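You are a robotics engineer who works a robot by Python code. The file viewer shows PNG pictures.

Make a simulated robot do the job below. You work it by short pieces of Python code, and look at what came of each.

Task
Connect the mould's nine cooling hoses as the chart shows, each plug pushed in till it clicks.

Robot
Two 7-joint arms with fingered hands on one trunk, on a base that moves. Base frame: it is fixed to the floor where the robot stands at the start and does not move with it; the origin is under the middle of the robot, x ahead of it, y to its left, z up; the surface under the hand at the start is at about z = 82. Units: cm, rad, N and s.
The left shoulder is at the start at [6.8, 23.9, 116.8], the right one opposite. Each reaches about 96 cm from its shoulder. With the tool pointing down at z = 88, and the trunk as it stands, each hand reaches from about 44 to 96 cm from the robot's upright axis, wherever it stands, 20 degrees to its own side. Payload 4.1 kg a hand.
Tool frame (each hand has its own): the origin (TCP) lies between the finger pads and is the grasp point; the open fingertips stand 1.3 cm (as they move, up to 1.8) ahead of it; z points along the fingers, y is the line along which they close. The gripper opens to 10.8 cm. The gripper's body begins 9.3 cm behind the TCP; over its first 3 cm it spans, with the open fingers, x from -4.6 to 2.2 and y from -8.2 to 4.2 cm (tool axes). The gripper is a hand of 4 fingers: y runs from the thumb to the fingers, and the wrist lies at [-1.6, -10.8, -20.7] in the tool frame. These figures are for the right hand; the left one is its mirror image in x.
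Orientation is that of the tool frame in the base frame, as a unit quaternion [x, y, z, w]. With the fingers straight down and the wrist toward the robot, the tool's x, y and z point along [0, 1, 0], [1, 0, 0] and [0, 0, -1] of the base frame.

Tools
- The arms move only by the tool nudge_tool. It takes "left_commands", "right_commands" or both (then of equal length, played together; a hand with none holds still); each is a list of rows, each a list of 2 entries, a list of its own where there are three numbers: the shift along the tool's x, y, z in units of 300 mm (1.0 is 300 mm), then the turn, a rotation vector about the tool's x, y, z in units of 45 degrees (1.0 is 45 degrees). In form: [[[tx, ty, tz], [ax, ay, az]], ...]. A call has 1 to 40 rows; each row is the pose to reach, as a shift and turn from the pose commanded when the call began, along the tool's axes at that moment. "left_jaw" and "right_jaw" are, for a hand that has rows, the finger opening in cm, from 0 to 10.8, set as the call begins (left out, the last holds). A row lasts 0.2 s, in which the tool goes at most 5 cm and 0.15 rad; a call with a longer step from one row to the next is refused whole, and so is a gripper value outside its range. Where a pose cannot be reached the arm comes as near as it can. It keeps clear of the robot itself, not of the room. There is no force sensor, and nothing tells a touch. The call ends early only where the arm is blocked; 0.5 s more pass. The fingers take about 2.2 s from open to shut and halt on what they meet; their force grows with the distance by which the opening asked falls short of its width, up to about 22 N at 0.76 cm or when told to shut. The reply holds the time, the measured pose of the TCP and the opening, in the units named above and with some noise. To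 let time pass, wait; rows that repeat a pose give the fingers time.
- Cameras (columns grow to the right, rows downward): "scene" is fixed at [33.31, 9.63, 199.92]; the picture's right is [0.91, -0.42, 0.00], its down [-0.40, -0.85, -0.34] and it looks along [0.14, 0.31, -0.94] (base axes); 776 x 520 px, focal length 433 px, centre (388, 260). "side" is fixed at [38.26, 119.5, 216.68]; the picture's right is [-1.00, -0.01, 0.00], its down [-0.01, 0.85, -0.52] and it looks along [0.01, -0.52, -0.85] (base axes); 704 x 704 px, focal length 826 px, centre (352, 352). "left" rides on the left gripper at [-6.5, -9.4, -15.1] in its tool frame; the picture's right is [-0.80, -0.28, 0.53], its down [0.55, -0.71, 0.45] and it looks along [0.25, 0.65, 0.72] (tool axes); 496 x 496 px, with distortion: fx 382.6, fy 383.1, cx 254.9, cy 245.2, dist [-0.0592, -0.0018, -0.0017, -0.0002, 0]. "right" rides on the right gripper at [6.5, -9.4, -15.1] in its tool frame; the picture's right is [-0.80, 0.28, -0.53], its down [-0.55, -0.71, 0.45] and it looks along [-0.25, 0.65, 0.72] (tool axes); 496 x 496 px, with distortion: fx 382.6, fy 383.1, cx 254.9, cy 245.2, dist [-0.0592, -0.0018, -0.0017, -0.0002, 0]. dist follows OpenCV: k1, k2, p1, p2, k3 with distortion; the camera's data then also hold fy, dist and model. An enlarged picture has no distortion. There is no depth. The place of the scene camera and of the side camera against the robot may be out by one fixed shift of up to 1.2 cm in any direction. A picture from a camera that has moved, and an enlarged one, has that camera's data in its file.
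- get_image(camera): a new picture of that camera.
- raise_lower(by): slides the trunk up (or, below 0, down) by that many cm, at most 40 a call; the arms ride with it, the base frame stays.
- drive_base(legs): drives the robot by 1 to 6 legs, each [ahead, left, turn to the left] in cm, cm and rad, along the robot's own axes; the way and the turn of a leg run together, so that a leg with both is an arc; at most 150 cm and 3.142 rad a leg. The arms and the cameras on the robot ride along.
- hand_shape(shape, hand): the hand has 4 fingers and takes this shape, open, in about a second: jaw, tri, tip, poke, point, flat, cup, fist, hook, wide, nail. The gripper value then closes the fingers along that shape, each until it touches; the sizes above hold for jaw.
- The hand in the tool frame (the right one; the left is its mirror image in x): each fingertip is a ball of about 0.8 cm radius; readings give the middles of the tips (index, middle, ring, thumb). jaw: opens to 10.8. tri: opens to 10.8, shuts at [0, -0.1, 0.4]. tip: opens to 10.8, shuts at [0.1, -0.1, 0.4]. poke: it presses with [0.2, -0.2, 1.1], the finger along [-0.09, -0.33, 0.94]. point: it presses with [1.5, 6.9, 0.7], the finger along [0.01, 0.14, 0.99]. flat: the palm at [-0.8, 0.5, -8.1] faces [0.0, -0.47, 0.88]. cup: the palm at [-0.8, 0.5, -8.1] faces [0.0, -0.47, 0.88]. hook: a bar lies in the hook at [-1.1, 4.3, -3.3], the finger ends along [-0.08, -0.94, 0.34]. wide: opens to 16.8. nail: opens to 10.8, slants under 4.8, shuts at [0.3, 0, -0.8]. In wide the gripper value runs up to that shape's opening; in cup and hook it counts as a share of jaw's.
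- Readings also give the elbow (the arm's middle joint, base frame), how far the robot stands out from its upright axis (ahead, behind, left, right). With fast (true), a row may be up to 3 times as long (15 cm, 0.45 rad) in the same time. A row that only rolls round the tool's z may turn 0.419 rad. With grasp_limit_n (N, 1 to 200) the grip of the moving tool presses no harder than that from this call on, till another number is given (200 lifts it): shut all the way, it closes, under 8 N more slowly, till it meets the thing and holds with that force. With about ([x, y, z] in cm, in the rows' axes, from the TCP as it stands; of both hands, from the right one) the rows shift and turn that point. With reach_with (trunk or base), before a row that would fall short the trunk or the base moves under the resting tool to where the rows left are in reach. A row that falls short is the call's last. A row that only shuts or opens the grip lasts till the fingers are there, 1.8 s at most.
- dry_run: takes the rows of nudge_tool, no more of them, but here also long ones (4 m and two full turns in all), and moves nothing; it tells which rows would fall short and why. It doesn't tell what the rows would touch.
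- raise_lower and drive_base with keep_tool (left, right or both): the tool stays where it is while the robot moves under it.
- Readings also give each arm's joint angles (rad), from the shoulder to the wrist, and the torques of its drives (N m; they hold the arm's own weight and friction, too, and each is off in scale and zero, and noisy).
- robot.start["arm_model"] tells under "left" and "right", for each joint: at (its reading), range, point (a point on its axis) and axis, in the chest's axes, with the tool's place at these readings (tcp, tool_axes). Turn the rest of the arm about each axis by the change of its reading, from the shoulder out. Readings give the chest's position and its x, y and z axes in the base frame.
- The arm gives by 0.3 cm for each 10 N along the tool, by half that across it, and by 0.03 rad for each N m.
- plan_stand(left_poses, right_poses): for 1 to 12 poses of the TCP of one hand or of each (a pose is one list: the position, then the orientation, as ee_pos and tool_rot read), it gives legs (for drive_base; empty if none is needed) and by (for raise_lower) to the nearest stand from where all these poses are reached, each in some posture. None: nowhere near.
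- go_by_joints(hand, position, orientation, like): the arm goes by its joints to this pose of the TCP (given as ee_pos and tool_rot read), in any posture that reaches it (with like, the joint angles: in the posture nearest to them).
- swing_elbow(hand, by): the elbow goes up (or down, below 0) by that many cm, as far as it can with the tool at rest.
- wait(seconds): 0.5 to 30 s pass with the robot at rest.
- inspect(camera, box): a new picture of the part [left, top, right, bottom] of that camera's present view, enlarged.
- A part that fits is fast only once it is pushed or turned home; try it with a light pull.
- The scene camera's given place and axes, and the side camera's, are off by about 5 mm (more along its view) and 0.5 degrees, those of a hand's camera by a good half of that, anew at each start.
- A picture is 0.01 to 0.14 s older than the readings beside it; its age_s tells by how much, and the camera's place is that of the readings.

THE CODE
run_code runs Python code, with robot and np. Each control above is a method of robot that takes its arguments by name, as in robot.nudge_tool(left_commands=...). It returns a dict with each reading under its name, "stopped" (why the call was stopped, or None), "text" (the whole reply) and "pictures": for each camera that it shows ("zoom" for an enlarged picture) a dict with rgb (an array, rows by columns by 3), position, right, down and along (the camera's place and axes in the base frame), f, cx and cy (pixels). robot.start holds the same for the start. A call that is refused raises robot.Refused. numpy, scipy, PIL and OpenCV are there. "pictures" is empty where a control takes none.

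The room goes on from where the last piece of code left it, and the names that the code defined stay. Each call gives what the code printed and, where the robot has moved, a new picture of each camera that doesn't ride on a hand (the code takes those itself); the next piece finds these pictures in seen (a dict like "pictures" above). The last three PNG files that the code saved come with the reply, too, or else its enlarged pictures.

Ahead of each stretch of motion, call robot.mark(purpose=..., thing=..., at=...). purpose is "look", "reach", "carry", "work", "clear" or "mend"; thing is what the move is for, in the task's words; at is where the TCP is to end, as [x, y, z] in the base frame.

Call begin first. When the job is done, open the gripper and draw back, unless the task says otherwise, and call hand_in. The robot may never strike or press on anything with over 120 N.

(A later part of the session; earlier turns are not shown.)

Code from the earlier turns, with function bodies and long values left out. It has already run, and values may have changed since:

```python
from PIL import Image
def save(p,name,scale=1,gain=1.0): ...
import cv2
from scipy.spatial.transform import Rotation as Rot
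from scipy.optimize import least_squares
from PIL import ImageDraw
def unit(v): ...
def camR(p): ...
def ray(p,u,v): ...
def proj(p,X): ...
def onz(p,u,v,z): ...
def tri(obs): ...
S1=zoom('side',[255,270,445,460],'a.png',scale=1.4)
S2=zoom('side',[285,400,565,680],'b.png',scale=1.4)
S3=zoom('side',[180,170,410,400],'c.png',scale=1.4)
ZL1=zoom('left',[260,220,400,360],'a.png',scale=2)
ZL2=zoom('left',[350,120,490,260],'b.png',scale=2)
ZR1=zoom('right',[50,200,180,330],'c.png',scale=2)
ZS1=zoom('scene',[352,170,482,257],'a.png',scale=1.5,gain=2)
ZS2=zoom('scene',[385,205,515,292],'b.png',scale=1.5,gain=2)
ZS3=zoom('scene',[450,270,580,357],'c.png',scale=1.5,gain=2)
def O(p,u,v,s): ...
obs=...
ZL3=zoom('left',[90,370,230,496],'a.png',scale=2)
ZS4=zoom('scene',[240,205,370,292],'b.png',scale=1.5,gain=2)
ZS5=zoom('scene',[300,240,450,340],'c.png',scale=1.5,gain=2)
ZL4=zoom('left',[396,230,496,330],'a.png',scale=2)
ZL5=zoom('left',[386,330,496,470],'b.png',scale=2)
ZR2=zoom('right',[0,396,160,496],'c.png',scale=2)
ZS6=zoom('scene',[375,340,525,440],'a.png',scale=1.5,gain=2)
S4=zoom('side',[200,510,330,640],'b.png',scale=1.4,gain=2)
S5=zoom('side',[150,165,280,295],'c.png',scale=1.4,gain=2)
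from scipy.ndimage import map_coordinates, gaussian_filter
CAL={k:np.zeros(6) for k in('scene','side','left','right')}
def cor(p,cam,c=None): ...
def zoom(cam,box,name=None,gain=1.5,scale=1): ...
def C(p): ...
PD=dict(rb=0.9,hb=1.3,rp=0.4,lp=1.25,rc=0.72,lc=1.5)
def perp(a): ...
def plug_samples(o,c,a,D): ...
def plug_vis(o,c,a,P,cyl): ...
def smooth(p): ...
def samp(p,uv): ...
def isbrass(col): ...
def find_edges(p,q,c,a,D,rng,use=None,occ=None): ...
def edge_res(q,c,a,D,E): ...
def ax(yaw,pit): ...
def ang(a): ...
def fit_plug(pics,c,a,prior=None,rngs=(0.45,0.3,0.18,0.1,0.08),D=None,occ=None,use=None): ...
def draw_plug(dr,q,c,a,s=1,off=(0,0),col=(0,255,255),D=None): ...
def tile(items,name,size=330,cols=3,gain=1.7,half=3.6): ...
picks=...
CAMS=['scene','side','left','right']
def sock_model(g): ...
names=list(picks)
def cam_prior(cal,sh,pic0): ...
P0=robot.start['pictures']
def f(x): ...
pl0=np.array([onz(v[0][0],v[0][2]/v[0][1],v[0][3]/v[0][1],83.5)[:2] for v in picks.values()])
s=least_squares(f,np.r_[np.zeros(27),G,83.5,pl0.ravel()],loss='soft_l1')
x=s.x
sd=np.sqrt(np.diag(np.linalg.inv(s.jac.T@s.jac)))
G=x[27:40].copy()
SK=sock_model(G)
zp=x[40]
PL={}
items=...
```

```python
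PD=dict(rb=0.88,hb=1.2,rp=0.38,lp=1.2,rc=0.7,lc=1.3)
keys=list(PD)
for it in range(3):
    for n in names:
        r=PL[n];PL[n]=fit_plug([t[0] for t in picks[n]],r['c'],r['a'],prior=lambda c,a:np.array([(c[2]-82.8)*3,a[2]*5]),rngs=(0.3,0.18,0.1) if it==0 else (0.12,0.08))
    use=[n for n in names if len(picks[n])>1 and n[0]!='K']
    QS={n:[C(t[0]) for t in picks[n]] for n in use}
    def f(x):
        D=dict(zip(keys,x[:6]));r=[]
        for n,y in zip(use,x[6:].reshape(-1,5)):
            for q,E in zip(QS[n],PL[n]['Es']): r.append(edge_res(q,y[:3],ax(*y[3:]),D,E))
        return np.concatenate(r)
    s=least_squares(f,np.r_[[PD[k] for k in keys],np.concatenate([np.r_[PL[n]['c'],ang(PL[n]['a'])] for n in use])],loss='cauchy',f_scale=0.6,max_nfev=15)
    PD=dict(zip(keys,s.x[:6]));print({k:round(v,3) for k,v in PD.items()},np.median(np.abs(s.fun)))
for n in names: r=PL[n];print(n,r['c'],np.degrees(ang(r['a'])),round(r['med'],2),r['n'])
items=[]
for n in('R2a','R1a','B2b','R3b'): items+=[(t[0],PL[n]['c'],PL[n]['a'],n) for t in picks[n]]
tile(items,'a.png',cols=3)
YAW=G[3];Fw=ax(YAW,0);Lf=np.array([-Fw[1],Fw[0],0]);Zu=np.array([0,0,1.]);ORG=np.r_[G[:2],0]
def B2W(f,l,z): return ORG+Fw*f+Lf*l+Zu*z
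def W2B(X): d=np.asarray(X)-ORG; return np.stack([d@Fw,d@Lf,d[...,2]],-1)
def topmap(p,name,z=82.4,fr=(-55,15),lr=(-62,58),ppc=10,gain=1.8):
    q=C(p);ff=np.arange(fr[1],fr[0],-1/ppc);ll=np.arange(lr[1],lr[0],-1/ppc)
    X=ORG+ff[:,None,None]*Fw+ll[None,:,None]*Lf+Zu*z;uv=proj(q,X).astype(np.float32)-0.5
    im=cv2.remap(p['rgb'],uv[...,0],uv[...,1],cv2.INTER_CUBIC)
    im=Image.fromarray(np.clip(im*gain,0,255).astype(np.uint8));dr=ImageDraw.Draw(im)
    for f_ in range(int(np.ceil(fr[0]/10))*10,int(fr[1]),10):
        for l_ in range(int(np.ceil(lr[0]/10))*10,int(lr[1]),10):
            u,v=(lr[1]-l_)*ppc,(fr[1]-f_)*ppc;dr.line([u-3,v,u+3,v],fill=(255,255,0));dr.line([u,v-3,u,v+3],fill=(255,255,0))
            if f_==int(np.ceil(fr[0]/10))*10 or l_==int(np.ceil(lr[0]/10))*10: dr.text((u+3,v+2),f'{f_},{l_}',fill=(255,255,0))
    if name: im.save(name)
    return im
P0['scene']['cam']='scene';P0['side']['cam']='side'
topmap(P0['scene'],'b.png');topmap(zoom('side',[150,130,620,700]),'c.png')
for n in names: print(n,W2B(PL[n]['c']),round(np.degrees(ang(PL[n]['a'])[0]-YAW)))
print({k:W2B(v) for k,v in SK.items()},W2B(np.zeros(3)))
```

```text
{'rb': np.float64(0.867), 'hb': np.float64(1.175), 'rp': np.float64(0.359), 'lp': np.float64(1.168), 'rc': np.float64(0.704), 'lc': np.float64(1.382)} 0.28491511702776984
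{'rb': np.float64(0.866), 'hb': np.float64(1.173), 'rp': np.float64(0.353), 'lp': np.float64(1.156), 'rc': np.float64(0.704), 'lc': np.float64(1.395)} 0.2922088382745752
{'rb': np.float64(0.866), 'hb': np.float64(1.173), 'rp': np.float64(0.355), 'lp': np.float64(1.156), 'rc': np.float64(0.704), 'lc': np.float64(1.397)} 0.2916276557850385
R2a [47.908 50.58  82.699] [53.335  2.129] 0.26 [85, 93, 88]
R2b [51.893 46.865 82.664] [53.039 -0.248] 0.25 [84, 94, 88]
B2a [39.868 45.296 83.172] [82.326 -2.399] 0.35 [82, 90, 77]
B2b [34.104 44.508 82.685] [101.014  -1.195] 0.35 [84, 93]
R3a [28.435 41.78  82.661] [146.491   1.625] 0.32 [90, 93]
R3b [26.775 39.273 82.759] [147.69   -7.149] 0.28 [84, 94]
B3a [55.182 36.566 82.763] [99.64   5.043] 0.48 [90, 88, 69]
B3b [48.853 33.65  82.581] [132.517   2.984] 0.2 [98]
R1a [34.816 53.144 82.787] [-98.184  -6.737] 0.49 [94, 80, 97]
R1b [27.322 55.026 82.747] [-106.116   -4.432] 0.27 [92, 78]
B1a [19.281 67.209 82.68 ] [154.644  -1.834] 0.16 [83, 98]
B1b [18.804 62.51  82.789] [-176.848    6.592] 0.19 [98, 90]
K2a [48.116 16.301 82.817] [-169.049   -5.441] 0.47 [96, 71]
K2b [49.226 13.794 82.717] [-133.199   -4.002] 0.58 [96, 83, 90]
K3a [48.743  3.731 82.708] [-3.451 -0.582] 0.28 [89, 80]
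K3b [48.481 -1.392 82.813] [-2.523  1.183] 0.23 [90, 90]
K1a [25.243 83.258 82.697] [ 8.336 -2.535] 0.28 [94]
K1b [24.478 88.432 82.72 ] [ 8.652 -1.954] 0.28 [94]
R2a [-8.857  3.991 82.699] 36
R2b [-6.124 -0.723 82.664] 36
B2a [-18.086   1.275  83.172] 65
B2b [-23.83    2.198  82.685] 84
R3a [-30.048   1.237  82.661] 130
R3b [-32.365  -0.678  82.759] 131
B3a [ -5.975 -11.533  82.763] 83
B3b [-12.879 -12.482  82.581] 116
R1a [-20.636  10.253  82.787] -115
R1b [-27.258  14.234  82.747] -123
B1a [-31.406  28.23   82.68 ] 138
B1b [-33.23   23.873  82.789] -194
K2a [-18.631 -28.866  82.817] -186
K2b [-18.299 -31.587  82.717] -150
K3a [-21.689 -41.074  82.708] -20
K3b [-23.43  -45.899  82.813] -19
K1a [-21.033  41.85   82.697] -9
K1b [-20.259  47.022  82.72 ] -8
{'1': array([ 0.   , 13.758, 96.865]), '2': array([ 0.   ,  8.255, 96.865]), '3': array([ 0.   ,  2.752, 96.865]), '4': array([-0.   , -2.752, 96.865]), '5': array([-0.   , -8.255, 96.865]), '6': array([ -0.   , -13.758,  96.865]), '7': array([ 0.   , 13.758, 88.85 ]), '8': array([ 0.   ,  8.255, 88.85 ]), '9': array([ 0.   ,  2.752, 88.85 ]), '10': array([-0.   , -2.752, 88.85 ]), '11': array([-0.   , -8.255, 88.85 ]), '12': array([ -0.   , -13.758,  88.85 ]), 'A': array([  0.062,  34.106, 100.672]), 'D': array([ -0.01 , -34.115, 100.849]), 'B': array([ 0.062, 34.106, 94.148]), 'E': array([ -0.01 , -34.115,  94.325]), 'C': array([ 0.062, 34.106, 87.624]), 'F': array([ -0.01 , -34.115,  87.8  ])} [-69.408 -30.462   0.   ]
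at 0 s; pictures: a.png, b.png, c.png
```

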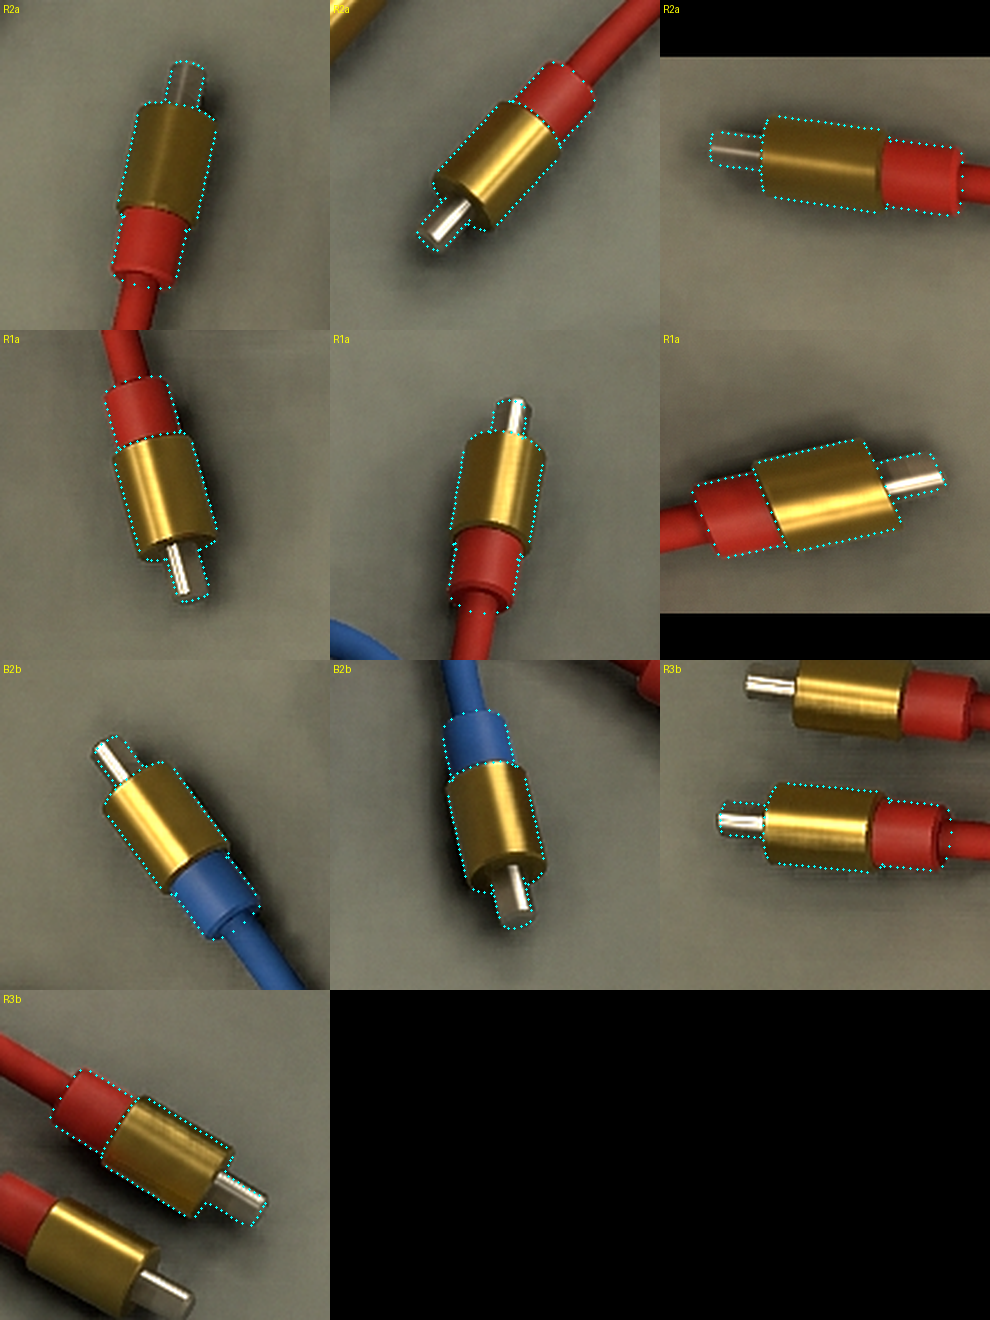

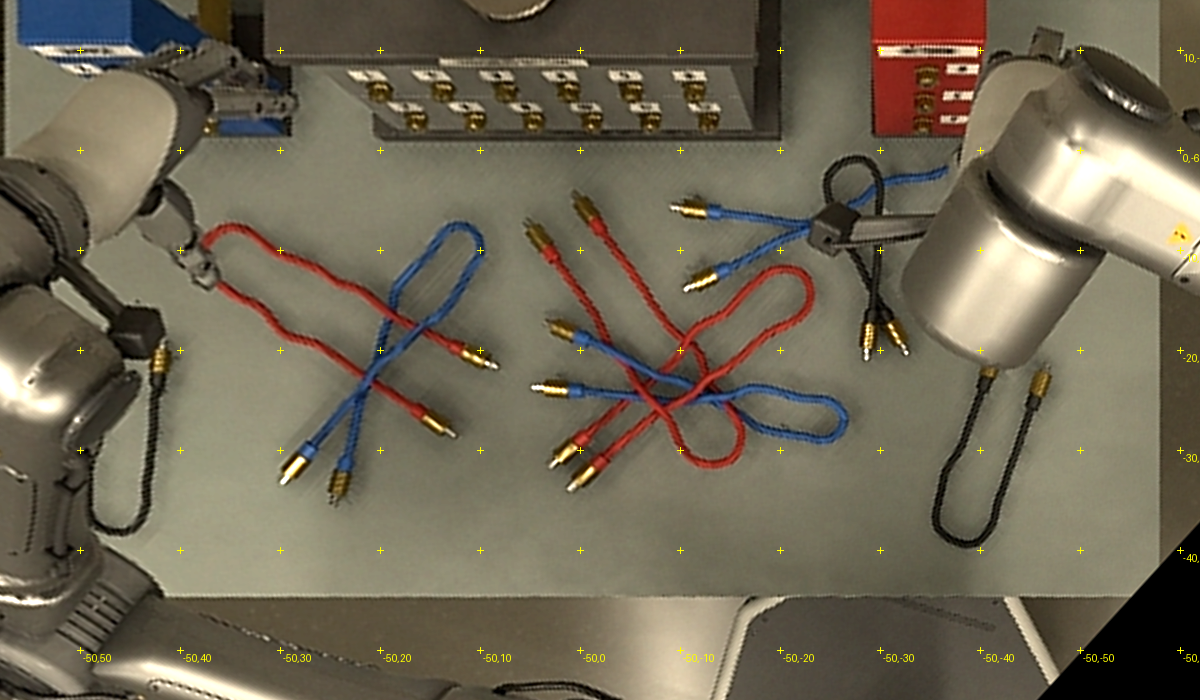

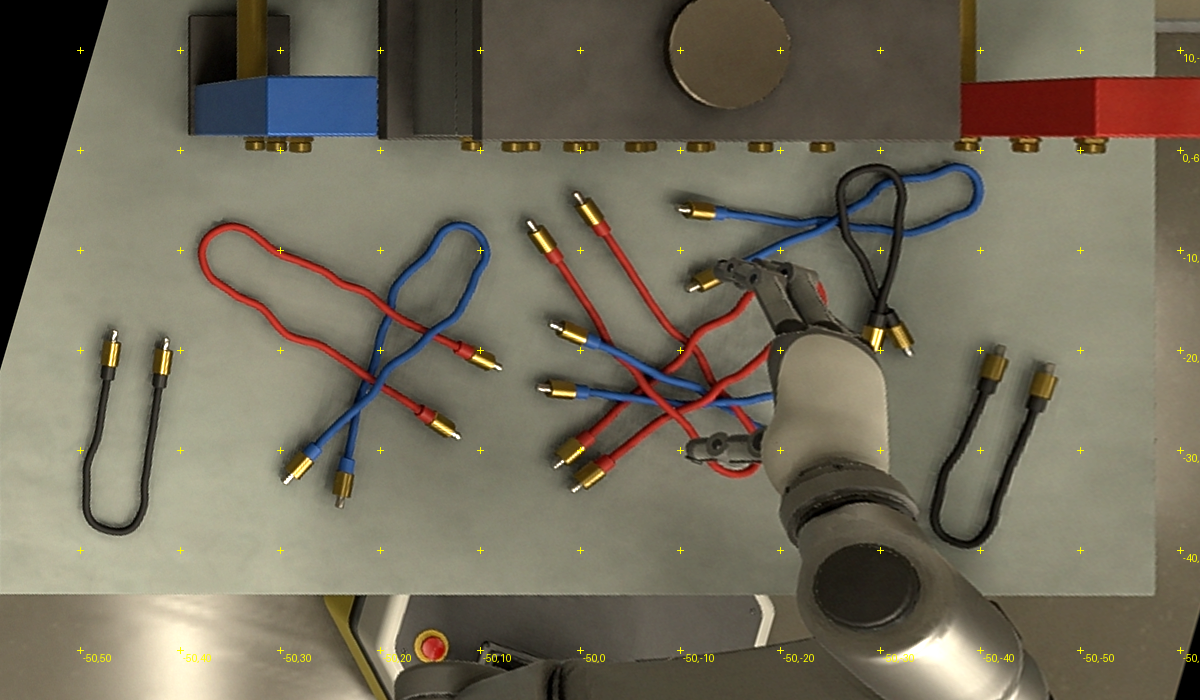

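```python
AM=robot.start['arm_model']
ST=dict(robot.start)
def rodr(k,t):
    K=np.array([[0,-k[2],k[1]],[k[2],0,-k[0]],[-k[1],k[0],0]]);return np.eye(3)+np.sin(t)*K+(1-np.cos(t))*K@K
ARM={h:dict(at=np.array(m['at']),rng=np.array(m['range']),pt=np.array(m['point']),axs=np.array([unit(a) for a in m['axis']]),tcp=np.array(m['tcp']),R=Rot.from_matrix(np.array(m['tool_axes']).T).as_matrix()) for h,m in AM.items()}
def fk(h,q,ch):
    m=ARM[h];R=ch[1].copy();t=ch[0].copy();ps=[];As=[]
    for i in range(7):
        p=R@m['pt'][i]+t;ps.append(p);As.append(R@m['axs'][i])
        R=R@rodr(m['axs'][i],q[i]-m['at'][i]);t=p-R@m['pt'][i]
    return R@m['tcp']+t,R@m['R'],np.array(ps),np.array(As)
def chest(st=None):
    st=st or ST;return np.array(st['chest position'],float),Rot.from_matrix(np.array(st['chest axes']).T).as_matrix()
def logR(R):
    c=np.clip((np.trace(R)-1)/2,-1,1);t=np.arccos(c);v=np.array([R[2,1]-R[1,2],R[0,2]-R[2,0],R[1,0]-R[0,1]])
    if t>3.1: return Rot.from_matrix(R).as_rotvec()
    return v*(0.5 if t<1e-6 else t/(2*np.sin(t)))
def ik(h,p,R,q0,ch,it=60,ns=0.3):
    m=ARM[h];q=np.array(q0,float);lo,hi=m['rng'][:,0]+0.03,m['rng'][:,1]-0.03;mid=(lo+hi)/2;hw=(hi-lo)/2
    for i in range(it):
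        P,Rq,ps,As=fk(h,q,ch);e=np.r_[(p-P)/25,logR(R@Rq.T)]
        J=np.r_[np.cross(As,P-ps).T/25,As.T];Ji=J.T@np.linalg.inv(J@J.T+0.003*np.eye(6))
        dq=Ji@e
        if i<it-8: dq+=(np.eye(7)-Ji@J)@(-ns*((q-mid)/hw)**5/hw)
        elif np.linalg.norm(e)<1e-3: break
        n=np.abs(dq).max();q=np.clip(q+dq*min(1,0.35/max(n,1e-9)),lo,hi)
    P,Rq,ps,As=fk(h,q,ch);err=np.linalg.norm(np.r_[(p-P)/25,logR(R@Rq.T)])
    return q,err,float(np.minimum(q-lo,hi-q).min()+0.03),ps
def gripR(h,a,tilt,kind='I',roll=0):
    # tool orientation for a plug whose pin points along a; kind I: index side toward the pin, R: ring side
    a=unit(a);up=unit(Zu-a*a[2]);up=rodr(a,roll)@up
    z=a*np.sin(tilt)-up*np.cos(tilt);x=a*np.cos(tilt)+up*np.sin(tilt)
    if (h=='left')!=(kind=='R'): x=-x
    return np.array([x,np.cross(z,x),z]).T
def chestB(f,l,z=116.8,yaw=0): return B2W(f,l,z),rodr(Zu,YAW+yaw)
rs=np.random.RandomState(0)
def best_ik(h,p,R,ch,n=6):
    m=ARM[h];best=None
    for k in range(n):
        q0=m['at'] if k==0 else m['rng'].mean(1)+rs.uniform(-.7,.7,7)*(m['rng'][:,1]-m['rng'][:,0])/2
        q,e,mg,ps=ik(h,p,R,q0,ch,40)
        if e<0.01 and ps[3][2]>97 and (best is None or mg>best[1]): best=(q,mg,ps)
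    return best
import time;t0=time.time()
for zc in(116.8,132):
  ch=chestB(-72,0,zc)
  for kind in 'IR':
    print('chest z',zc,kind)
    for s in('C','7','9','12','F','D'):
        b=best_ik('right',SK[s]-Fw*1.5,gripR('right',Fw,np.radians(30),kind),ch)
        print(' ',s,None if b is None else (b[0].round(2),round(b[1],2),W2B(b[2][3]).round()))
    for pos in((-20,-25),(-20,0),(-20,25)):
        o=[]
        for hd in range(-180,180,30):
            b=best_ik('right',B2W(*pos,83),gripR('right',ax(YAW+np.radians(hd),0),np.radians(30),kind),ch,4)
            o.append(f'{hd}:'+('-' if b is None else f'{b[1]:.1f}'))
        print(' ',pos,' '.join(o))
print(time.time()-t0)
```

```text
chest z 116.8 I
  C None
  7 (array([ 1.64, -0.24, -1.49,  0.36, -2.17,  1.68, -0.48]), 0.16, array([-32.,  -1., 115.]))
  9 (array([ 1.73,  0.13, -1.83,  0.95, -1.83,  1.6 , -0.22]), 0.41, array([-26., -13., 121.]))
  12 (array([ 1.69,  0.53, -1.86,  1.36, -1.95,  1.53, -0.15]), 0.48, array([-25., -28., 124.]))
  F (array([ 1.49,  0.98, -1.71,  1.55, -2.21,  1.44, -0.35]), 0.56, array([-32., -45., 122.]))
  D (array([ 1.87,  1.04, -1.98,  1.59, -1.93,  1.39, -0.42]), 0.59, array([-34., -44., 134.]))
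  (-20, -25) -180:0.4 -150:0.4 -120:0.3 -90:0.3 -60:0.3 -30:0.4 0:0.4 30:0.2 60:0.2 90:0.5 120:0.4 150:0.7
  (-20, 0) -180:- -150:0.6 -120:0.2 -90:0.2 -60:0.2 -30:0.4 0:0.4 30:0.5 60:0.3 90:0.3 120:0.7 150:0.2
  (-20, 25) -180:0.4 -150:- -120:- -90:- -60:- -30:- 0:- 30:0.1 60:0.3 90:0.4 120:0.7 150:0.6
chest z 116.8 R
  C (array([ 1.6 , -0.19, -1.63,  0.72,  1.44, -0.49, -0.34]), 0.21, array([-31.,  -3., 114.]))
  7 (array([ 1.3 ,  0.41, -1.34,  1.52,  0.94, -0.73, -0.18]), 0.81, array([-26., -28., 109.]))
  9 (array([ 1.04,  0.56, -1.03,  1.71,  0.96, -0.92, -0.46]), 0.81, array([-30., -36., 103.]))
  12 (array([ 0.9 ,  0.82, -0.78,  1.41, -1.63,  0.91,  1.9 ]), 1.1, array([-35., -46., 104.]))
  F (array([ 0.69,  0.99, -0.54,  1.22, -1.35,  1.07,  1.4 ]), 0.93, array([-43., -53., 103.]))
  D (array([ 1.26,  1.34, -1.39,  1.36, -0.72,  0.83,  1.32]), 1.15, array([-42., -56., 122.]))
  (-20, -25) -180:0.3 -150:0.4 -120:0.5 -90:0.4 -60:0.2 -30:0.2 0:0.5 30:0.8 60:0.9 90:0.6 120:0.3 150:0.3
  (-20, 0) -180:0.3 -150:0.3 -120:0.4 -90:0.5 -60:0.5 -30:0.3 0:0.3 30:0.2 60:0.9 90:0.6 120:0.3 150:0.2
  (-20, 25) -180:- -150:- -120:- -90:- -60:0.2 -30:0.4 0:0.6 30:0.7 60:0.6 90:0.4 120:- 150:-
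chest z 132 I
  C None
  7 None
  9 (array([ 1.39, -0.04, -1.69,  0.64, -2.2 ,  1.52, -0.27]), 0.36, array([-29., -11., 123.]))
  12 (array([ 1.42,  0.37, -1.85,  1.13, -2.15,  1.44, -0.11]), 0.57, array([-25., -25., 127.]))
  F (array([ 1.36,  0.75, -1.94,  1.3 , -2.26,  1.21, -0.16]), 0.6, array([-28., -39., 130.]))
  D (array([ 1.45,  0.96, -1.71,  1.53, -2.24,  1.43, -0.33]), 0.58, array([-31., -45., 136.]))
  (-20, -25) -180:0.7 -150:0.3 -120:0.4 -90:0.3 -60:0.4 -30:0.4 0:0.4 30:0.5 60:0.5 90:0.6 120:0.7 150:0.9
  (-20, 0) -180:0.6 -150:0.5 -120:- -90:- -60:0.2 -30:0.3 0:0.4 30:0.5 60:0.2 90:0.6 120:0.8 150:0.6
  (-20, 25) -180:- -150:- -120:- -90:- -60:- -30:- 0:- 30:- 60:0.2 90:0.4 120:0.5 150:0.5
chest z 132 R
  C None
  7 (array([ 1.11,  0.27, -1.44,  1.26,  0.79, -0.52, -0.24]), 0.67, array([-29., -25., 116.]))
  9 (array([ 1.2 ,  0.54, -1.71,  1.45,  0.68, -0.3 ,  0.05]), 0.86, array([-28., -34., 122.]))
  12 (array([ 0.66,  0.65, -0.8 ,  1.59,  1.08, -0.82, -1.  ]), 0.92, array([-40., -43., 109.]))
  F (array([ 0.55,  0.84, -0.54,  1.41,  1.52, -0.94, -1.55]), 1.07, array([-44., -49., 112.]))
  D (array([ 0.63,  0.92, -0.42,  1.19, -1.45,  1.12,  1.37]), 0.88, array([-43., -51., 116.]))
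  (-20, -25) -180:0.4 -150:0.5 -120:0.5 -90:0.5 -60:0.5 -30:0.6 0:0.5 30:1.0 60:0.7 90:0.4 120:0.3 150:0.3
  (-20, 0) -180:0.2 -150:0.3 -120:0.4 -90:0.5 -60:0.3 -30:- 0:0.6 30:0.9 60:1.0 90:0.6 120:0.3 150:0.2
  (-20, 25) -180:- -150:- -120:- -90:- -60:0.1 -30:0.3 0:0.4 30:0.5 60:0.4 90:- 120:- 150:-
4.5045166015625
at 0 s; pictures: none, as the robot has not moved
```

```python
r=robot.get_image(camera='right');print({k:v for k,v in r.items() if k not in('pictures',)})
for i in range(3):
    p=robot.get_image(camera='right')['pictures']['right'];print(p['position'].tolist(),p['along'].tolist())
sc=C(P0['scene']);sd_=C(P0['side'])
for nm,a,b in(('chart top right',(612,186),(56,77)),('chart bottom left',(372,93),(165,538)),('mould top front right',(469,267),(205,256)),('mould top front left',(358,155),(252,460))):
    X,e=tri([(sc,*a),(sd_,*b)]);print(nm,W2B(X),e)
zoom('side',[400,200,704,504],'a.png',gain=2.2,scale=1.4);zoom('side',[450,560,704,704],'b.png',gain=2.5)
zoom('scene',[150,330,440,520],'c.png',gain=2.2,scale=1.3)
```

```text
{'stopped': None, 'text': 'taken', 'taken': ''}
[46.13, 15.83, 138.83] [0.648, -0.2512, -0.719]
[46.13, 15.83, 138.83] [0.648, -0.2512, -0.719]
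[46.13, 15.83, 138.83] [0.648, -0.2512, -0.719]
chart top right [ 15.507 -30.112 137.468] [0.11, 0.11]
chart bottom left [ 15.383  29.755 107.731] [0.19, 0.19]
mould top front right [  0.945 -20.265 103.433] [0.01, 0.01]
mould top front left [  1.554  20.016 104.093] [0.06, 0.06]
at 0 s; pictures: a.png, b.png, c.png
```

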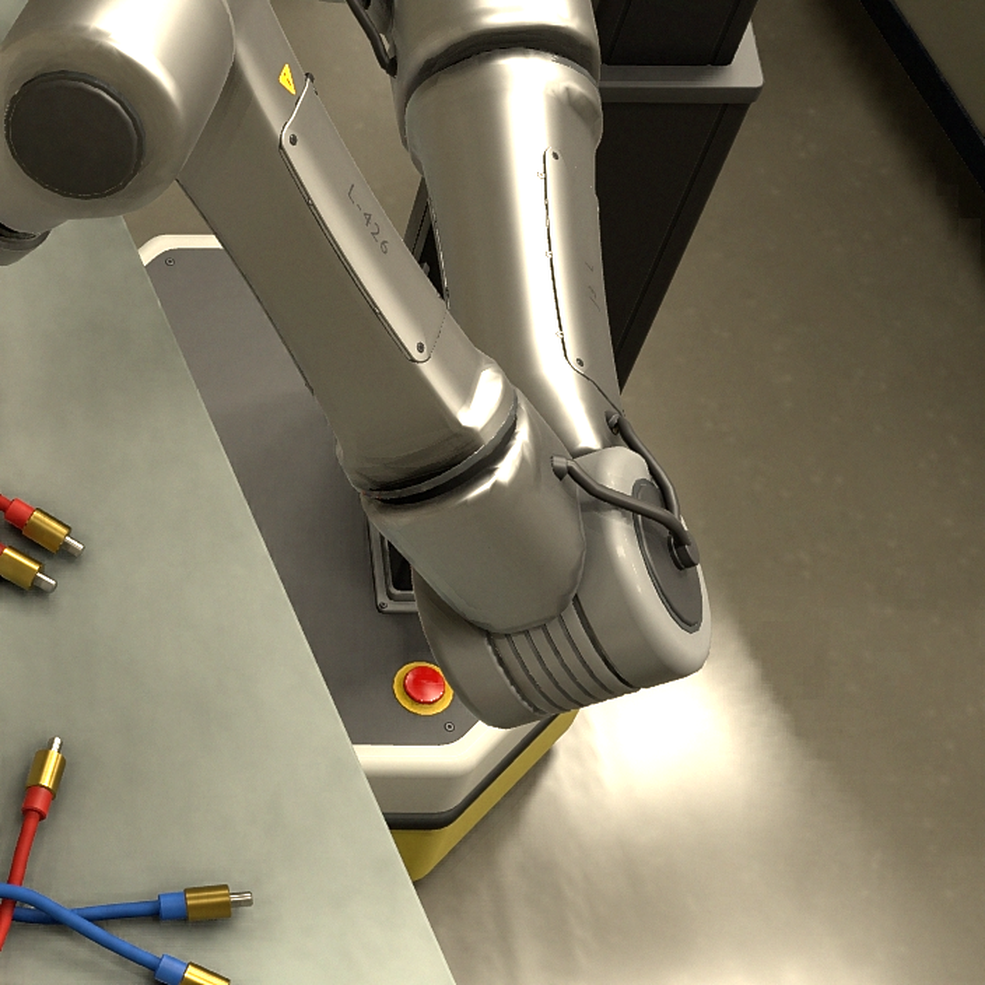

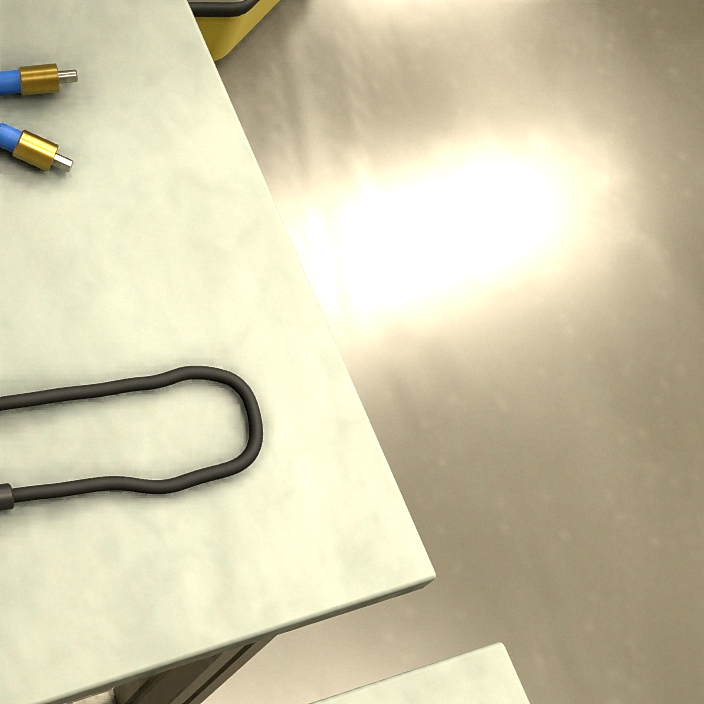

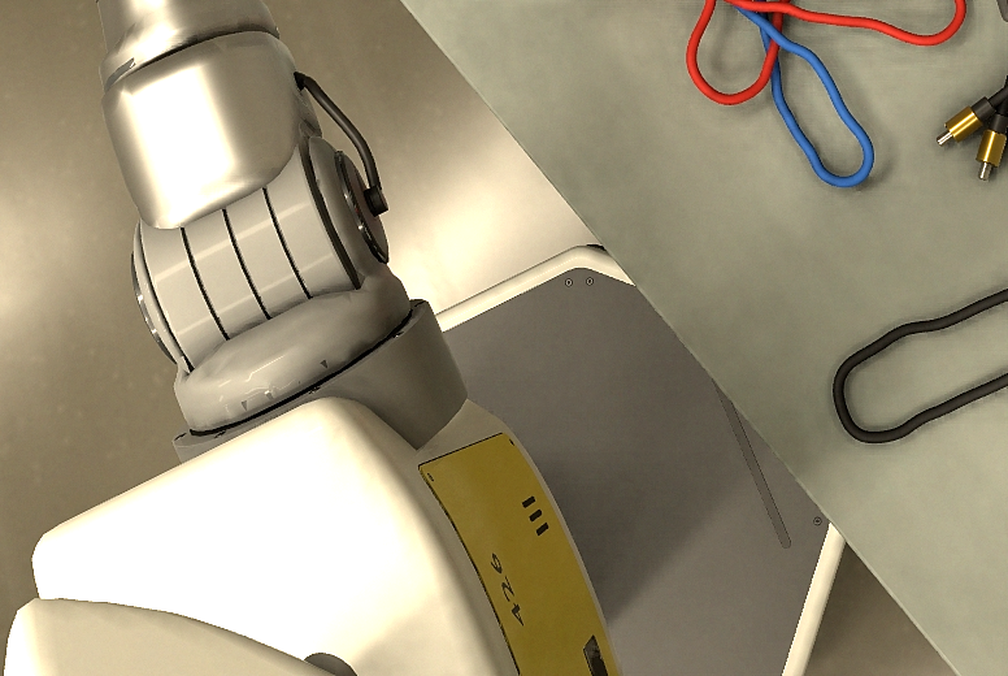

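```python
za=zoom('side',[400,200,704,504]);zc_=zoom('scene',[150,330,440,520])
X,e=tri([(C(za),450/1.4,726/1.4),(C(zc_),580/1.3,282/1.3)]);print('corner?',X,e)
for z in(25,30,35):
    print(z,onz(C(zc_),578/1.3,250/1.3,z),onz(C(zc_),840/1.3,530/1.3,z),onz(C(za),150/1.4,240/1.4,z),onz(C(za),460/1.4,770/1.4,z))
TILT=np.radians(30)
qI={'right':np.array([1.69,0.53,-1.86,1.36,-1.95,1.53,-0.15])}
qI['left']=qI['right']*np.array([1,1,-1,1,-1,-1,-1])
def follow(h,poses,q0,ch,n=10):
    q=np.array(q0);p0,R0=fk(h,q,ch)[:2];worst=(0,9)
    for p,R in poses:
        rv=logR(R@R0.T)
        for t in np.linspace(0,1,n+1)[1:]:
            q,e,mg,ps=ik(h,p0+(p-p0)*t,Rot.from_rotvec(rv*t).as_matrix()@R0,q,ch,14)
            worst=(max(worst[0],e),min(worst[1],mg))
        p0,R0=p,R
    return q,e,mg,ps,worst
for f_,zc,yw in((-66,116.8,0),(-62,116.8,0),(-66,124,0),(-66,110,0),(-70,116.8,0),(-66,116.8,0.25)):
    ch=chestB(f_,0,zc,yw);o=[]
    for s in('F','D','12','9','7','1'):
        q,e,mg,ps,w=follow('right',[(SK[s]-Fw*1.5,gripR('right',Fw,TILT))],qI['right'],ch);o.append(f'{s}:{mg:.2f}' if e<.01 else s+':-')
    for n in('R2a','R2b','B3a','B3b','B2a','B2b','R3a','B1a','K3a','K2a'):
        q,e,mg,ps,w=follow('right',[(PL[n]['c'],gripR('right',PL[n]['a'],TILT))],qI['right'],ch);o.append(f'{n}:{mg:.2f}' if e<.01 else n+':-')
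    print(f_,zc,yw,' '.join(o))
```

```text
corner? [ 0.982 24.345 30.877] [9.43, 9.43]
25 [10.6   26.054 25.   ] [ 24.703 -11.654  25.   ] [ 11.603 -25.682  25.   ] [-10.361  26.414  25.   ]
30 [11.244 25.578 30.   ] [ 24.944 -11.055  30.   ] [ 12.302 -21.904  30.   ] [-9.091 28.835 30.   ]
35 [11.887 25.101 35.   ] [ 25.185 -10.456  35.   ] [ 13.001 -18.126  35.   ] [-7.82  31.257 35.   ]
-66 116.8 0 F:0.60 D:0.52 12:0.52 9:0.45 7:0.26 1:0.33 R2a:0.59 R2b:0.60 B3a:0.20 B3b:0.42 B2a:0.36 B2b:0.11 R3a:0.27 B1a:0.44 K3a:0.34 K2a:-
-62 116.8 0 F:0.56 D:0.49 12:0.50 9:0.45 7:0.28 1:0.34 R2a:0.58 R2b:0.57 B3a:0.12 B3b:0.55 B2a:0.28 B2b:0.11 R3a:0.16 B1a:0.36 K3a:0.24 K2a:-
-66 124 0 F:0.59 D:0.57 12:0.54 9:0.47 7:0.17 1:0.26 R2a:0.55 R2b:0.55 B3a:0.06 B3b:0.47 B2a:0.23 B2b:- R3a:0.29 B1a:0.31 K3a:0.44 K2a:-
-66 110 0 F:0.56 D:0.47 12:0.49 9:0.43 7:0.32 1:0.30 R2a:0.63 R2b:0.64 B3a:0.39 B3b:0.21 B2a:0.29 B2b:0.11 R3a:0.19 B1a:0.55 K3a:0.26 K2a:-
-70 116.8 0 F:0.63 D:0.56 12:0.53 9:0.45 7:0.20 1:0.28 R2a:0.61 R2b:0.62 B3a:0.30 B3b:0.31 B2a:0.36 B2b:0.13 R3a:0.39 B1a:0.50 K3a:0.46 K2a:-
-66 116.8 0.25 F:0.55 D:0.42 12:0.47 9:0.44 7:0.38 1:0.35 R2a:0.52 R2b:0.53 B3a:0.06 B3b:0.52 B2a:0.18 B2b:- R3a:0.09 B1a:0.29 K3a:0.20 K2a:-
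at 0 s; pictures: 034_zoom.png, 035_zoom.png
```

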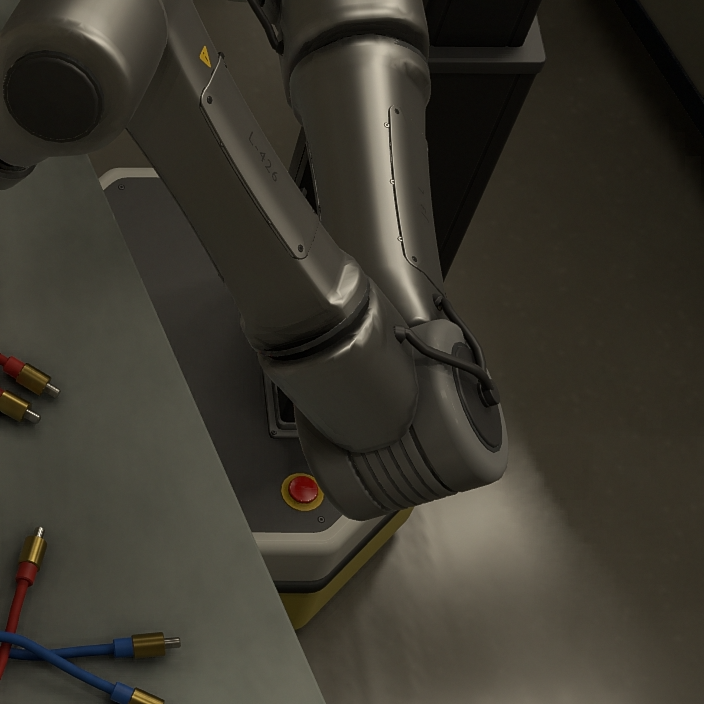

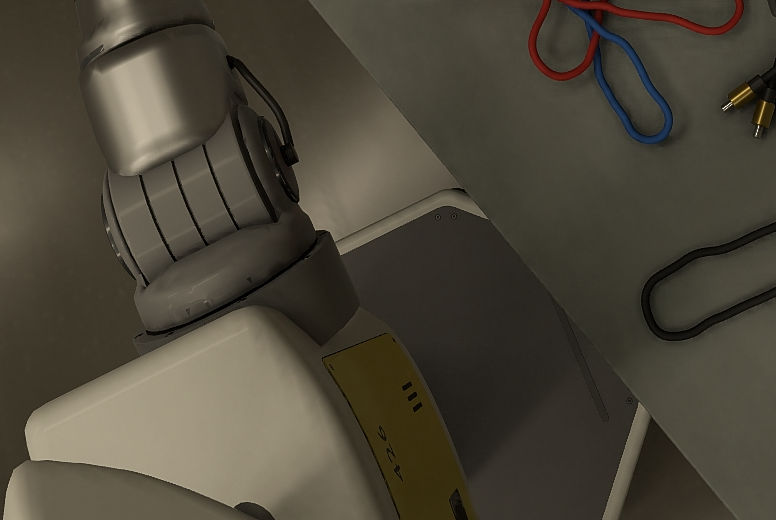

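```python
from scipy.interpolate import PchipInterpolator, CubicSpline
LOG=[]
def upd(r):
    for k,v in r.items():
        if k not in('pictures','text'): ST[k]=v
    LOG.append({k:v for k,v in r.items() if k!='pictures'})
    if r.get('stopped'): print('STOPPED:',r['stopped'])
    return r
def pose(h): return np.array(ST[h+'_ee_pos'],float),Rot.from_quat(ST[h+'_tool_rot']).as_matrix()
def drive_to(f,l,yaw=0,**kw):
    x,y,th=ST['robot x, y, heading'];T=B2W(f,l,0)[:2];d=rodr(Zu,-th)[:2,:2]@(T-[x,y]);dt=YAW+yaw-th
    V=np.eye(2) if abs(dt)<1e-4 else np.array([[np.sin(dt),-(1-np.cos(dt))],[1-np.cos(dt),np.sin(dt)]])/dt
    v=np.linalg.solve(V,d);r=upd(robot.drive_base(legs=[[float(v[0]),float(v[1]),float(dt)]],**kw))
    x,y,th=ST['robot x, y, heading'];print('base',W2B([x,y,0]),th-YAW);return r
def mark(purpose,thing,at): robot.mark(purpose=purpose,thing=thing,at=[round(float(v),1) for v in at])
mark('reach','red hose plug',PL['R2a']['c'])
r=drive_to(-69,0)
r=upd(robot.hand_shape(shape='tip',hand='right'));print(r['text'])
R1=robot.get_image(camera='right')['pictures']['right'];R1['cam']='right';save(R1,'a.png',2,1.5)
```

```text
base [-68.564  -0.052   0.   ] -0.006222199284596608
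time_s: 3.8
left_ee_pos: [14.05, 94.16, 123.45]
left_tool_rot: [0.597, 0.802, -0.001, 0.001]
left_gripper_width: 10.77
left_shape: jaw
left_fingertips: [[-0.88, 6.11, 0.35], [1.02, 6.09, 0.37], [2.83, 6.19, -0.05], [0.72, -6.11, 0.18]]
left_joint angles: [-0.098, 1.534, 1.007, 2.058, 1.691, -1.812, 0.454]
left_joint torques: [4.67, 26.14, 9.31, -1.2, -0.78, 0.62, 0.06]
left_elbow: [-19.21, 91.21, 117.92]
right_ee_pos: [42.16, 54.39, 123.6]
right_tool_rot: [0.597, 0.802, -0.002, 0.0]
right_gripper_width: 9.99
right_shape: tip
right_fingertips: [[0.11, 6.11, 0.36], [-0.97, -0.48, -4.87], [-2.75, -0.78, -5.47], [-0.65, -6.12, 0.23]]
right_joint angles: [1.976, 0.557, -1.072, 1.475, -1.778, 1.744, -1.836]
right_joint torques: [29.51, 9.25, 7.79, 0.62, 0.02, -0.41, 0.14]
right_elbow: [40.23, 17.9, 137.32]
trunk travel left (down, up): [-67.5, 26.5]
robot x, y, heading: [-8.04, 29.33, 0.287]
stands out: [62.5, 28.9, 69.3, 31.8]
chest position: [-7.95, 29.72, 116.82]
chest axes: [[0.9576, 0.2881, -0.003], [-0.2882, 0.9576, -0.0025], [0.0022, 0.0032, 1.0]]
at 5 s; pictures: scene, side, a.png
```

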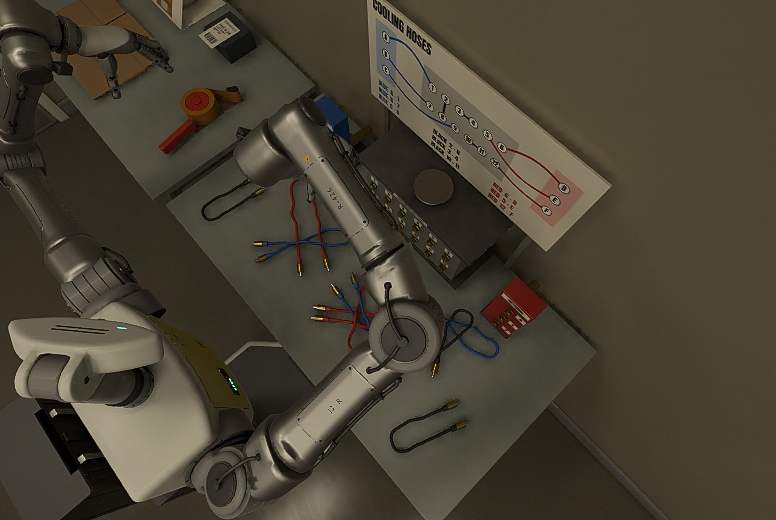

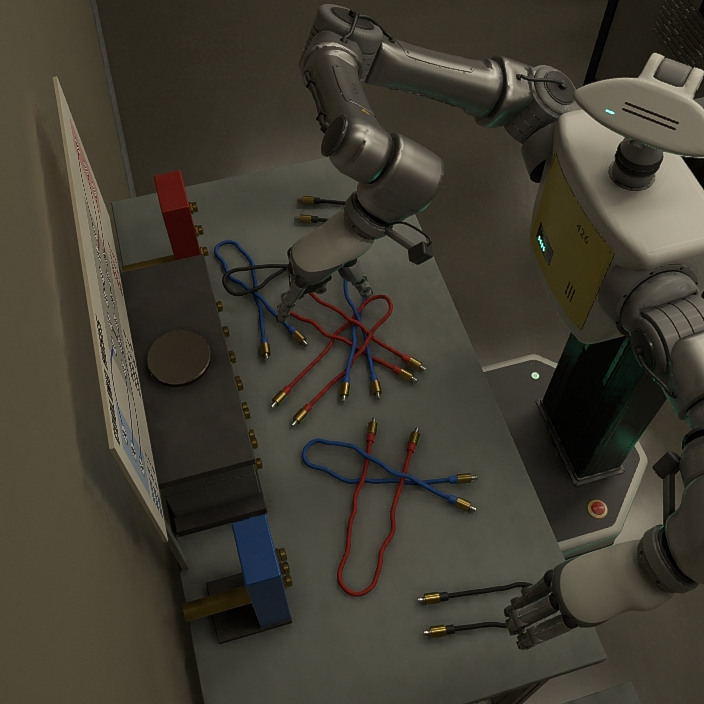

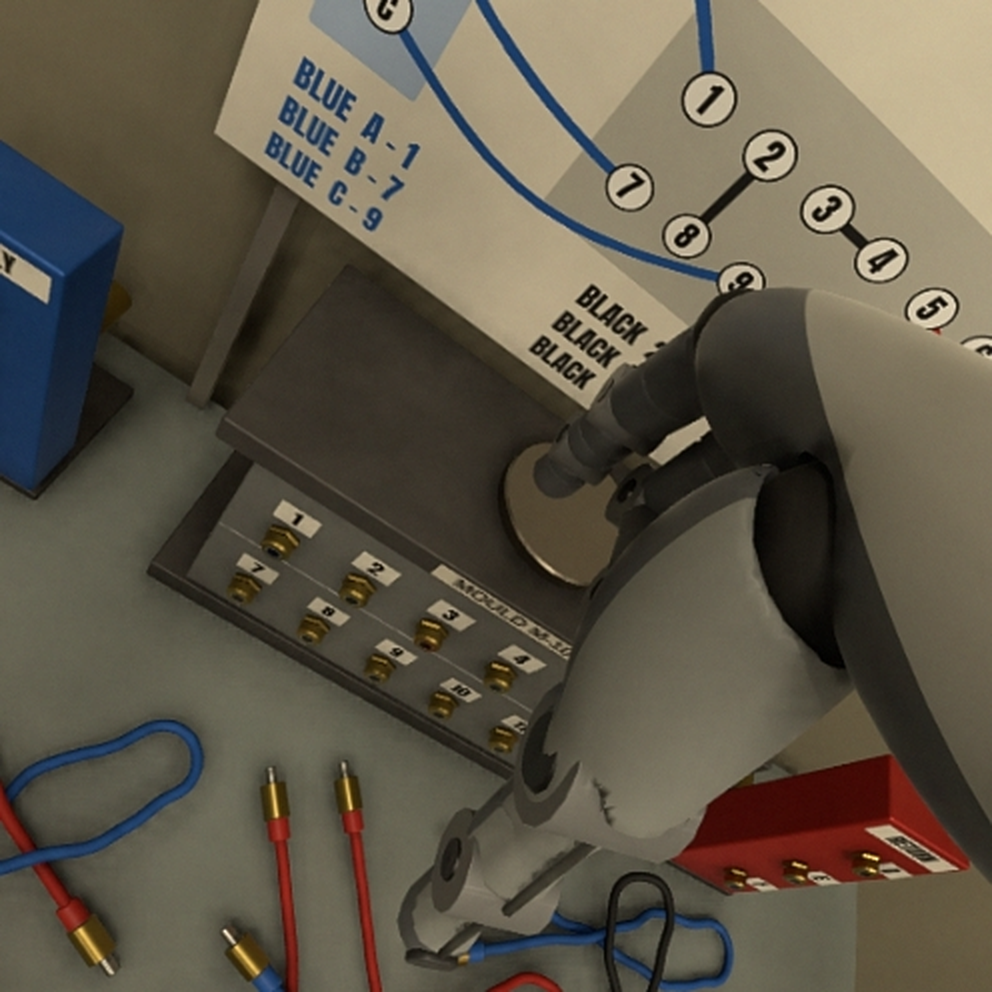

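```python
from scipy.signal import fftconvolve
def view(cam):
    p=robot.get_image(camera=cam)['pictures'][cam];p['cam']=cam;return p
def zoom_at(cam,X,half=None,px=None,full=None):
    full=full or (P0[cam] if cam in('scene','side') else view(cam));q=C(full);uv=proj(q,X);H,W=full['rgb'].shape[:2]
    if half is not None: px=half*q['f']/((X-q['position'])@q['along'])
    h=max(px or 0,H/12+0.5);w=h*W/H;h=min(h,H/2);w=min(w,W/2)
    u=np.clip(uv[0],w,W-w);v=np.clip(uv[1],h,H-h)
    z=zoom(cam,[u-w,v-h,u+w,v+h]);z['stop']=len(LOG);return z
RING=0.47
def rect(p,X,half=1.5,ppc=60):
    q=C(p);g=np.arange(-half,half+1e-6,1/ppc);P=X-g[None,:,None]*Lf-g[:,None,None]*Zu
    return samp(p,proj(q,P)),g
def find_mouth(p,X,search=0.6,r0=None):
    r0=r0 or RING;q=C(p);ppc=50
    im,g=rect(p,X,search+0.85,ppc);B=im[...,2]+4
    k=np.arange(-0.8,0.801,1/ppc);rr=np.hypot(k[:,None],k[None,:])
    ring=np.exp(-0.5*((rr-r0)/0.035)**2);ring/=ring.sum();ins=(rr<r0-0.12)*1.;ins/=ins.sum();out=((rr>r0+0.13)&(rr<0.78))*1.;out/=out.sum()
    lb=np.log(im[...,2]+6);ch=np.log(im[...,0]+6)-lb
    sc=fftconvolve(lb,ring-0.5*ins-0.5*out,'valid')+0.5*fftconvolve(ch.clip(0,1.2),out-ins,'valid')
    i,j=np.unravel_index(sc.argmax(),sc.shape);o=(len(g)-sc.shape[0])//2
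    c=np.array([g[j+o],g[i+o]]);r=r0
    th=np.linspace(0,2*np.pi,48,endpoint=False);dirs=np.stack([np.cos(th),np.sin(th)],1)
    for it in range(3):
        ds=np.linspace(-0.12,0.12,49);pt=c+dirs[:,None,:]*(r+ds)[None,:,None]
        col=samp(p,proj(q,X-pt[...,0:1]*Lf-pt[...,1:2]*Zu));b=np.minimum(col[...,2],col[...,1])
        base=np.maximum(b[:,:6].mean(1),b[:,-6:].mean(1));w=np.clip(b-(base+0.4*(b.max(1)-base))[:,None],0,None)
        con=(b.max(1)-base)/(b.max(1)+5);ok=(con>0.12)&(w.sum(1)>0)
        if ok.sum()<8: return None
        e=c+dirs*(r+(w*ds).sum(1)/(w.sum(1)+1e-9))[:,None]
        s=least_squares(lambda x:np.r_[(np.linalg.norm(e-x[:2],axis=1)-x[2])[ok]*np.minimum(con[ok]/0.3,1),(x[2]-r0)*0.3],np.r_[c,r],loss='cauchy',f_scale=0.012);c,r=s.x[:2],s.x[2]
    Xc=X-c[0]*Lf-c[1]*Zu
    return dict(uv=proj(q,Xc),X=Xc,r=r,score=float(sc.max()),n=int(ok.sum()),rms=float(np.median(np.abs(s.fun))),d=-c)
def meta(p): return {k:v for k,v in p.items() if k not in('rgb','sm')}
SOBS=[]
def add_sockets(p,ks=None,search=0.5,show=None,add=True):
    q=C(p);H,W=p['rgb'].shape[:2]
    for k in ks or SK:
        if (SK[k]-q['position'])@q['along']<3: continue
        uv=proj(q,SK[k])
        if not(15<uv[0]<W-15 and 15<uv[1]<H-15): continue
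        m=find_mouth(p,SK[k],search)
        good=m is not None and m['score']>0.45 and m['n']>=24 and m['rms']<0.02
        if m is not None: print(' ',p['cam'],k,'dl,dz',m['d'],'r %.3f sc %.2f n %d rms %.3f'%(m['r'],m['score'],m['n'],m['rms']),'ok' if good else 'REJ')
        if good and add: SOBS.append(dict(p=meta(p),k=k,uv=m['uv'],stop=p.get('stop',0)))
        if show is not None and m is not None: show.append((p,m))
def show_mouths(sh,name,size=160,cols=7):
    W=Image.new('RGB',(size*cols,size*((len(sh)+cols-1)//cols)))
    for i,(p,m) in enumerate(sh):
        im,g=rect(p,m['X'],1.0,size/2);im=Image.fromarray(np.clip(im*1.8,0,255).astype(np.uint8));dr=ImageDraw.Draw(im)
        for t in np.linspace(0,6.28,16): u,v=size/2*(1+m['r']*np.cos(t)),size/2*(1+m['r']*np.sin(t));dr.point([u,v],fill=(255,0,0));dr.point([u+1,v],fill=(255,0,0))
        W.paste(im,(size*(i%cols),size*(i//cols)))
    W.save(name)
sh=[]
for p in(ZL1,ZL2,ZR1,ZL3): add_sockets(p,show=sh,add=False)
ZR3=[zoom_at('right',(SK['1']+SK['8'])/2),zoom_at('right',(SK['3']+SK['10'])/2),zoom_at('right',SK['E'],px=50)]
for p in ZR3: add_sockets(p,show=sh,add=False,search=0.8)
show_mouths(sh,'a.png')
```

```text
left 1 dl,dz [ 0.025 -0.026] r 0.488 sc 0.89 n 48 rms 0.006 ok
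  left 2 dl,dz [ 0.016 -0.032] r 0.490 sc 0.81 n 48 rms 0.005 ok
  left 3 dl,dz [ 0.007 -0.034] r 0.491 sc 0.79 n 47 rms 0.005 ok
  left 4 dl,dz [-0.003 -0.037] r 0.489 sc 0.82 n 48 rms 0.005 ok
  left 7 dl,dz [ 0.032 -0.034] r 0.489 sc 0.72 n 42 rms 0.006 ok
  left 8 dl,dz [ 0.021 -0.038] r 0.489 sc 0.76 n 41 rms 0.007 ok
  left 9 dl,dz [ 0.013 -0.035] r 0.488 sc 0.66 n 39 rms 0.006 ok
  left 4 dl,dz [ 0.001 -0.035] r 0.490 sc 0.79 n 48 rms 0.005 ok
  left 5 dl,dz [-0.003 -0.022] r 0.487 sc 0.84 n 48 rms 0.004 ok
  left 6 dl,dz [-0.009 -0.021] r 0.484 sc 0.83 n 48 rms 0.003 ok
  left 10 dl,dz [ 0.007 -0.034] r 0.488 sc 0.61 n 36 rms 0.005 ok
  left 11 dl,dz [-0.004 -0.044] r 0.489 sc 0.75 n 41 rms 0.006 ok
  left 12 dl,dz [-0.005 -0.028] r 0.489 sc 0.67 n 41 rms 0.005 ok
  right D dl,dz [-0.014 -0.044] r 0.490 sc 0.99 n 48 rms 0.003 ok
  right E dl,dz [-0.012 -0.026] r 0.491 sc 0.87 n 48 rms 0.003 ok
  right F dl,dz [-0.009  0.013] r 0.487 sc 0.78 n 48 rms 0.004 ok
  left A dl,dz [0.032 0.098] r 0.491 sc 0.54 n 33 rms 0.005 ok
  left B dl,dz [0.038 0.093] r 0.489 sc 0.60 n 38 rms 0.005 ok
  right 1 dl,dz [ 0.108 -0.028] r 0.485 sc 1.04 n 48 rms 0.003 ok
  right 2 dl,dz [ 0.065 -0.047] r 0.484 sc 0.84 n 48 rms 0.003 ok
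  right 7 dl,dz [0.129 0.009] r 0.485 sc 0.71 n 48 rms 0.003 ok
  right 8 dl,dz [ 0.098 -0.009] r 0.485 sc 0.72 n 48 rms 0.003 ok
  right 3 dl,dz [ 0.017 -0.067] r 0.488 sc 0.81 n 48 rms 0.004 ok
  right 4 dl,dz [-0.026 -0.084] r 0.486 sc 0.83 n 48 rms 0.004 ok
  right 9 dl,dz [ 0.059 -0.029] r 0.485 sc 0.76 n 48 rms 0.004 ok
  right 10 dl,dz [ 0.023 -0.049] r 0.486 sc 0.69 n 48 rms 0.004 ok
  right 11 dl,dz [-0.011 -0.066] r 0.486 sc 0.68 n 48 rms 0.005 ok
  right D dl,dz [-0.229 -0.113] r 0.491 sc 1.03 n 48 rms 0.006 ok
  right E dl,dz [-0.146 -0.087] r 0.484 sc 0.68 n 45 rms 0.004 ok
  right F dl,dz [-0.062 -0.043] r 0.481 sc 0.64 n 46 rms 0.004 ok
at 9 s; pictures: a.png
```

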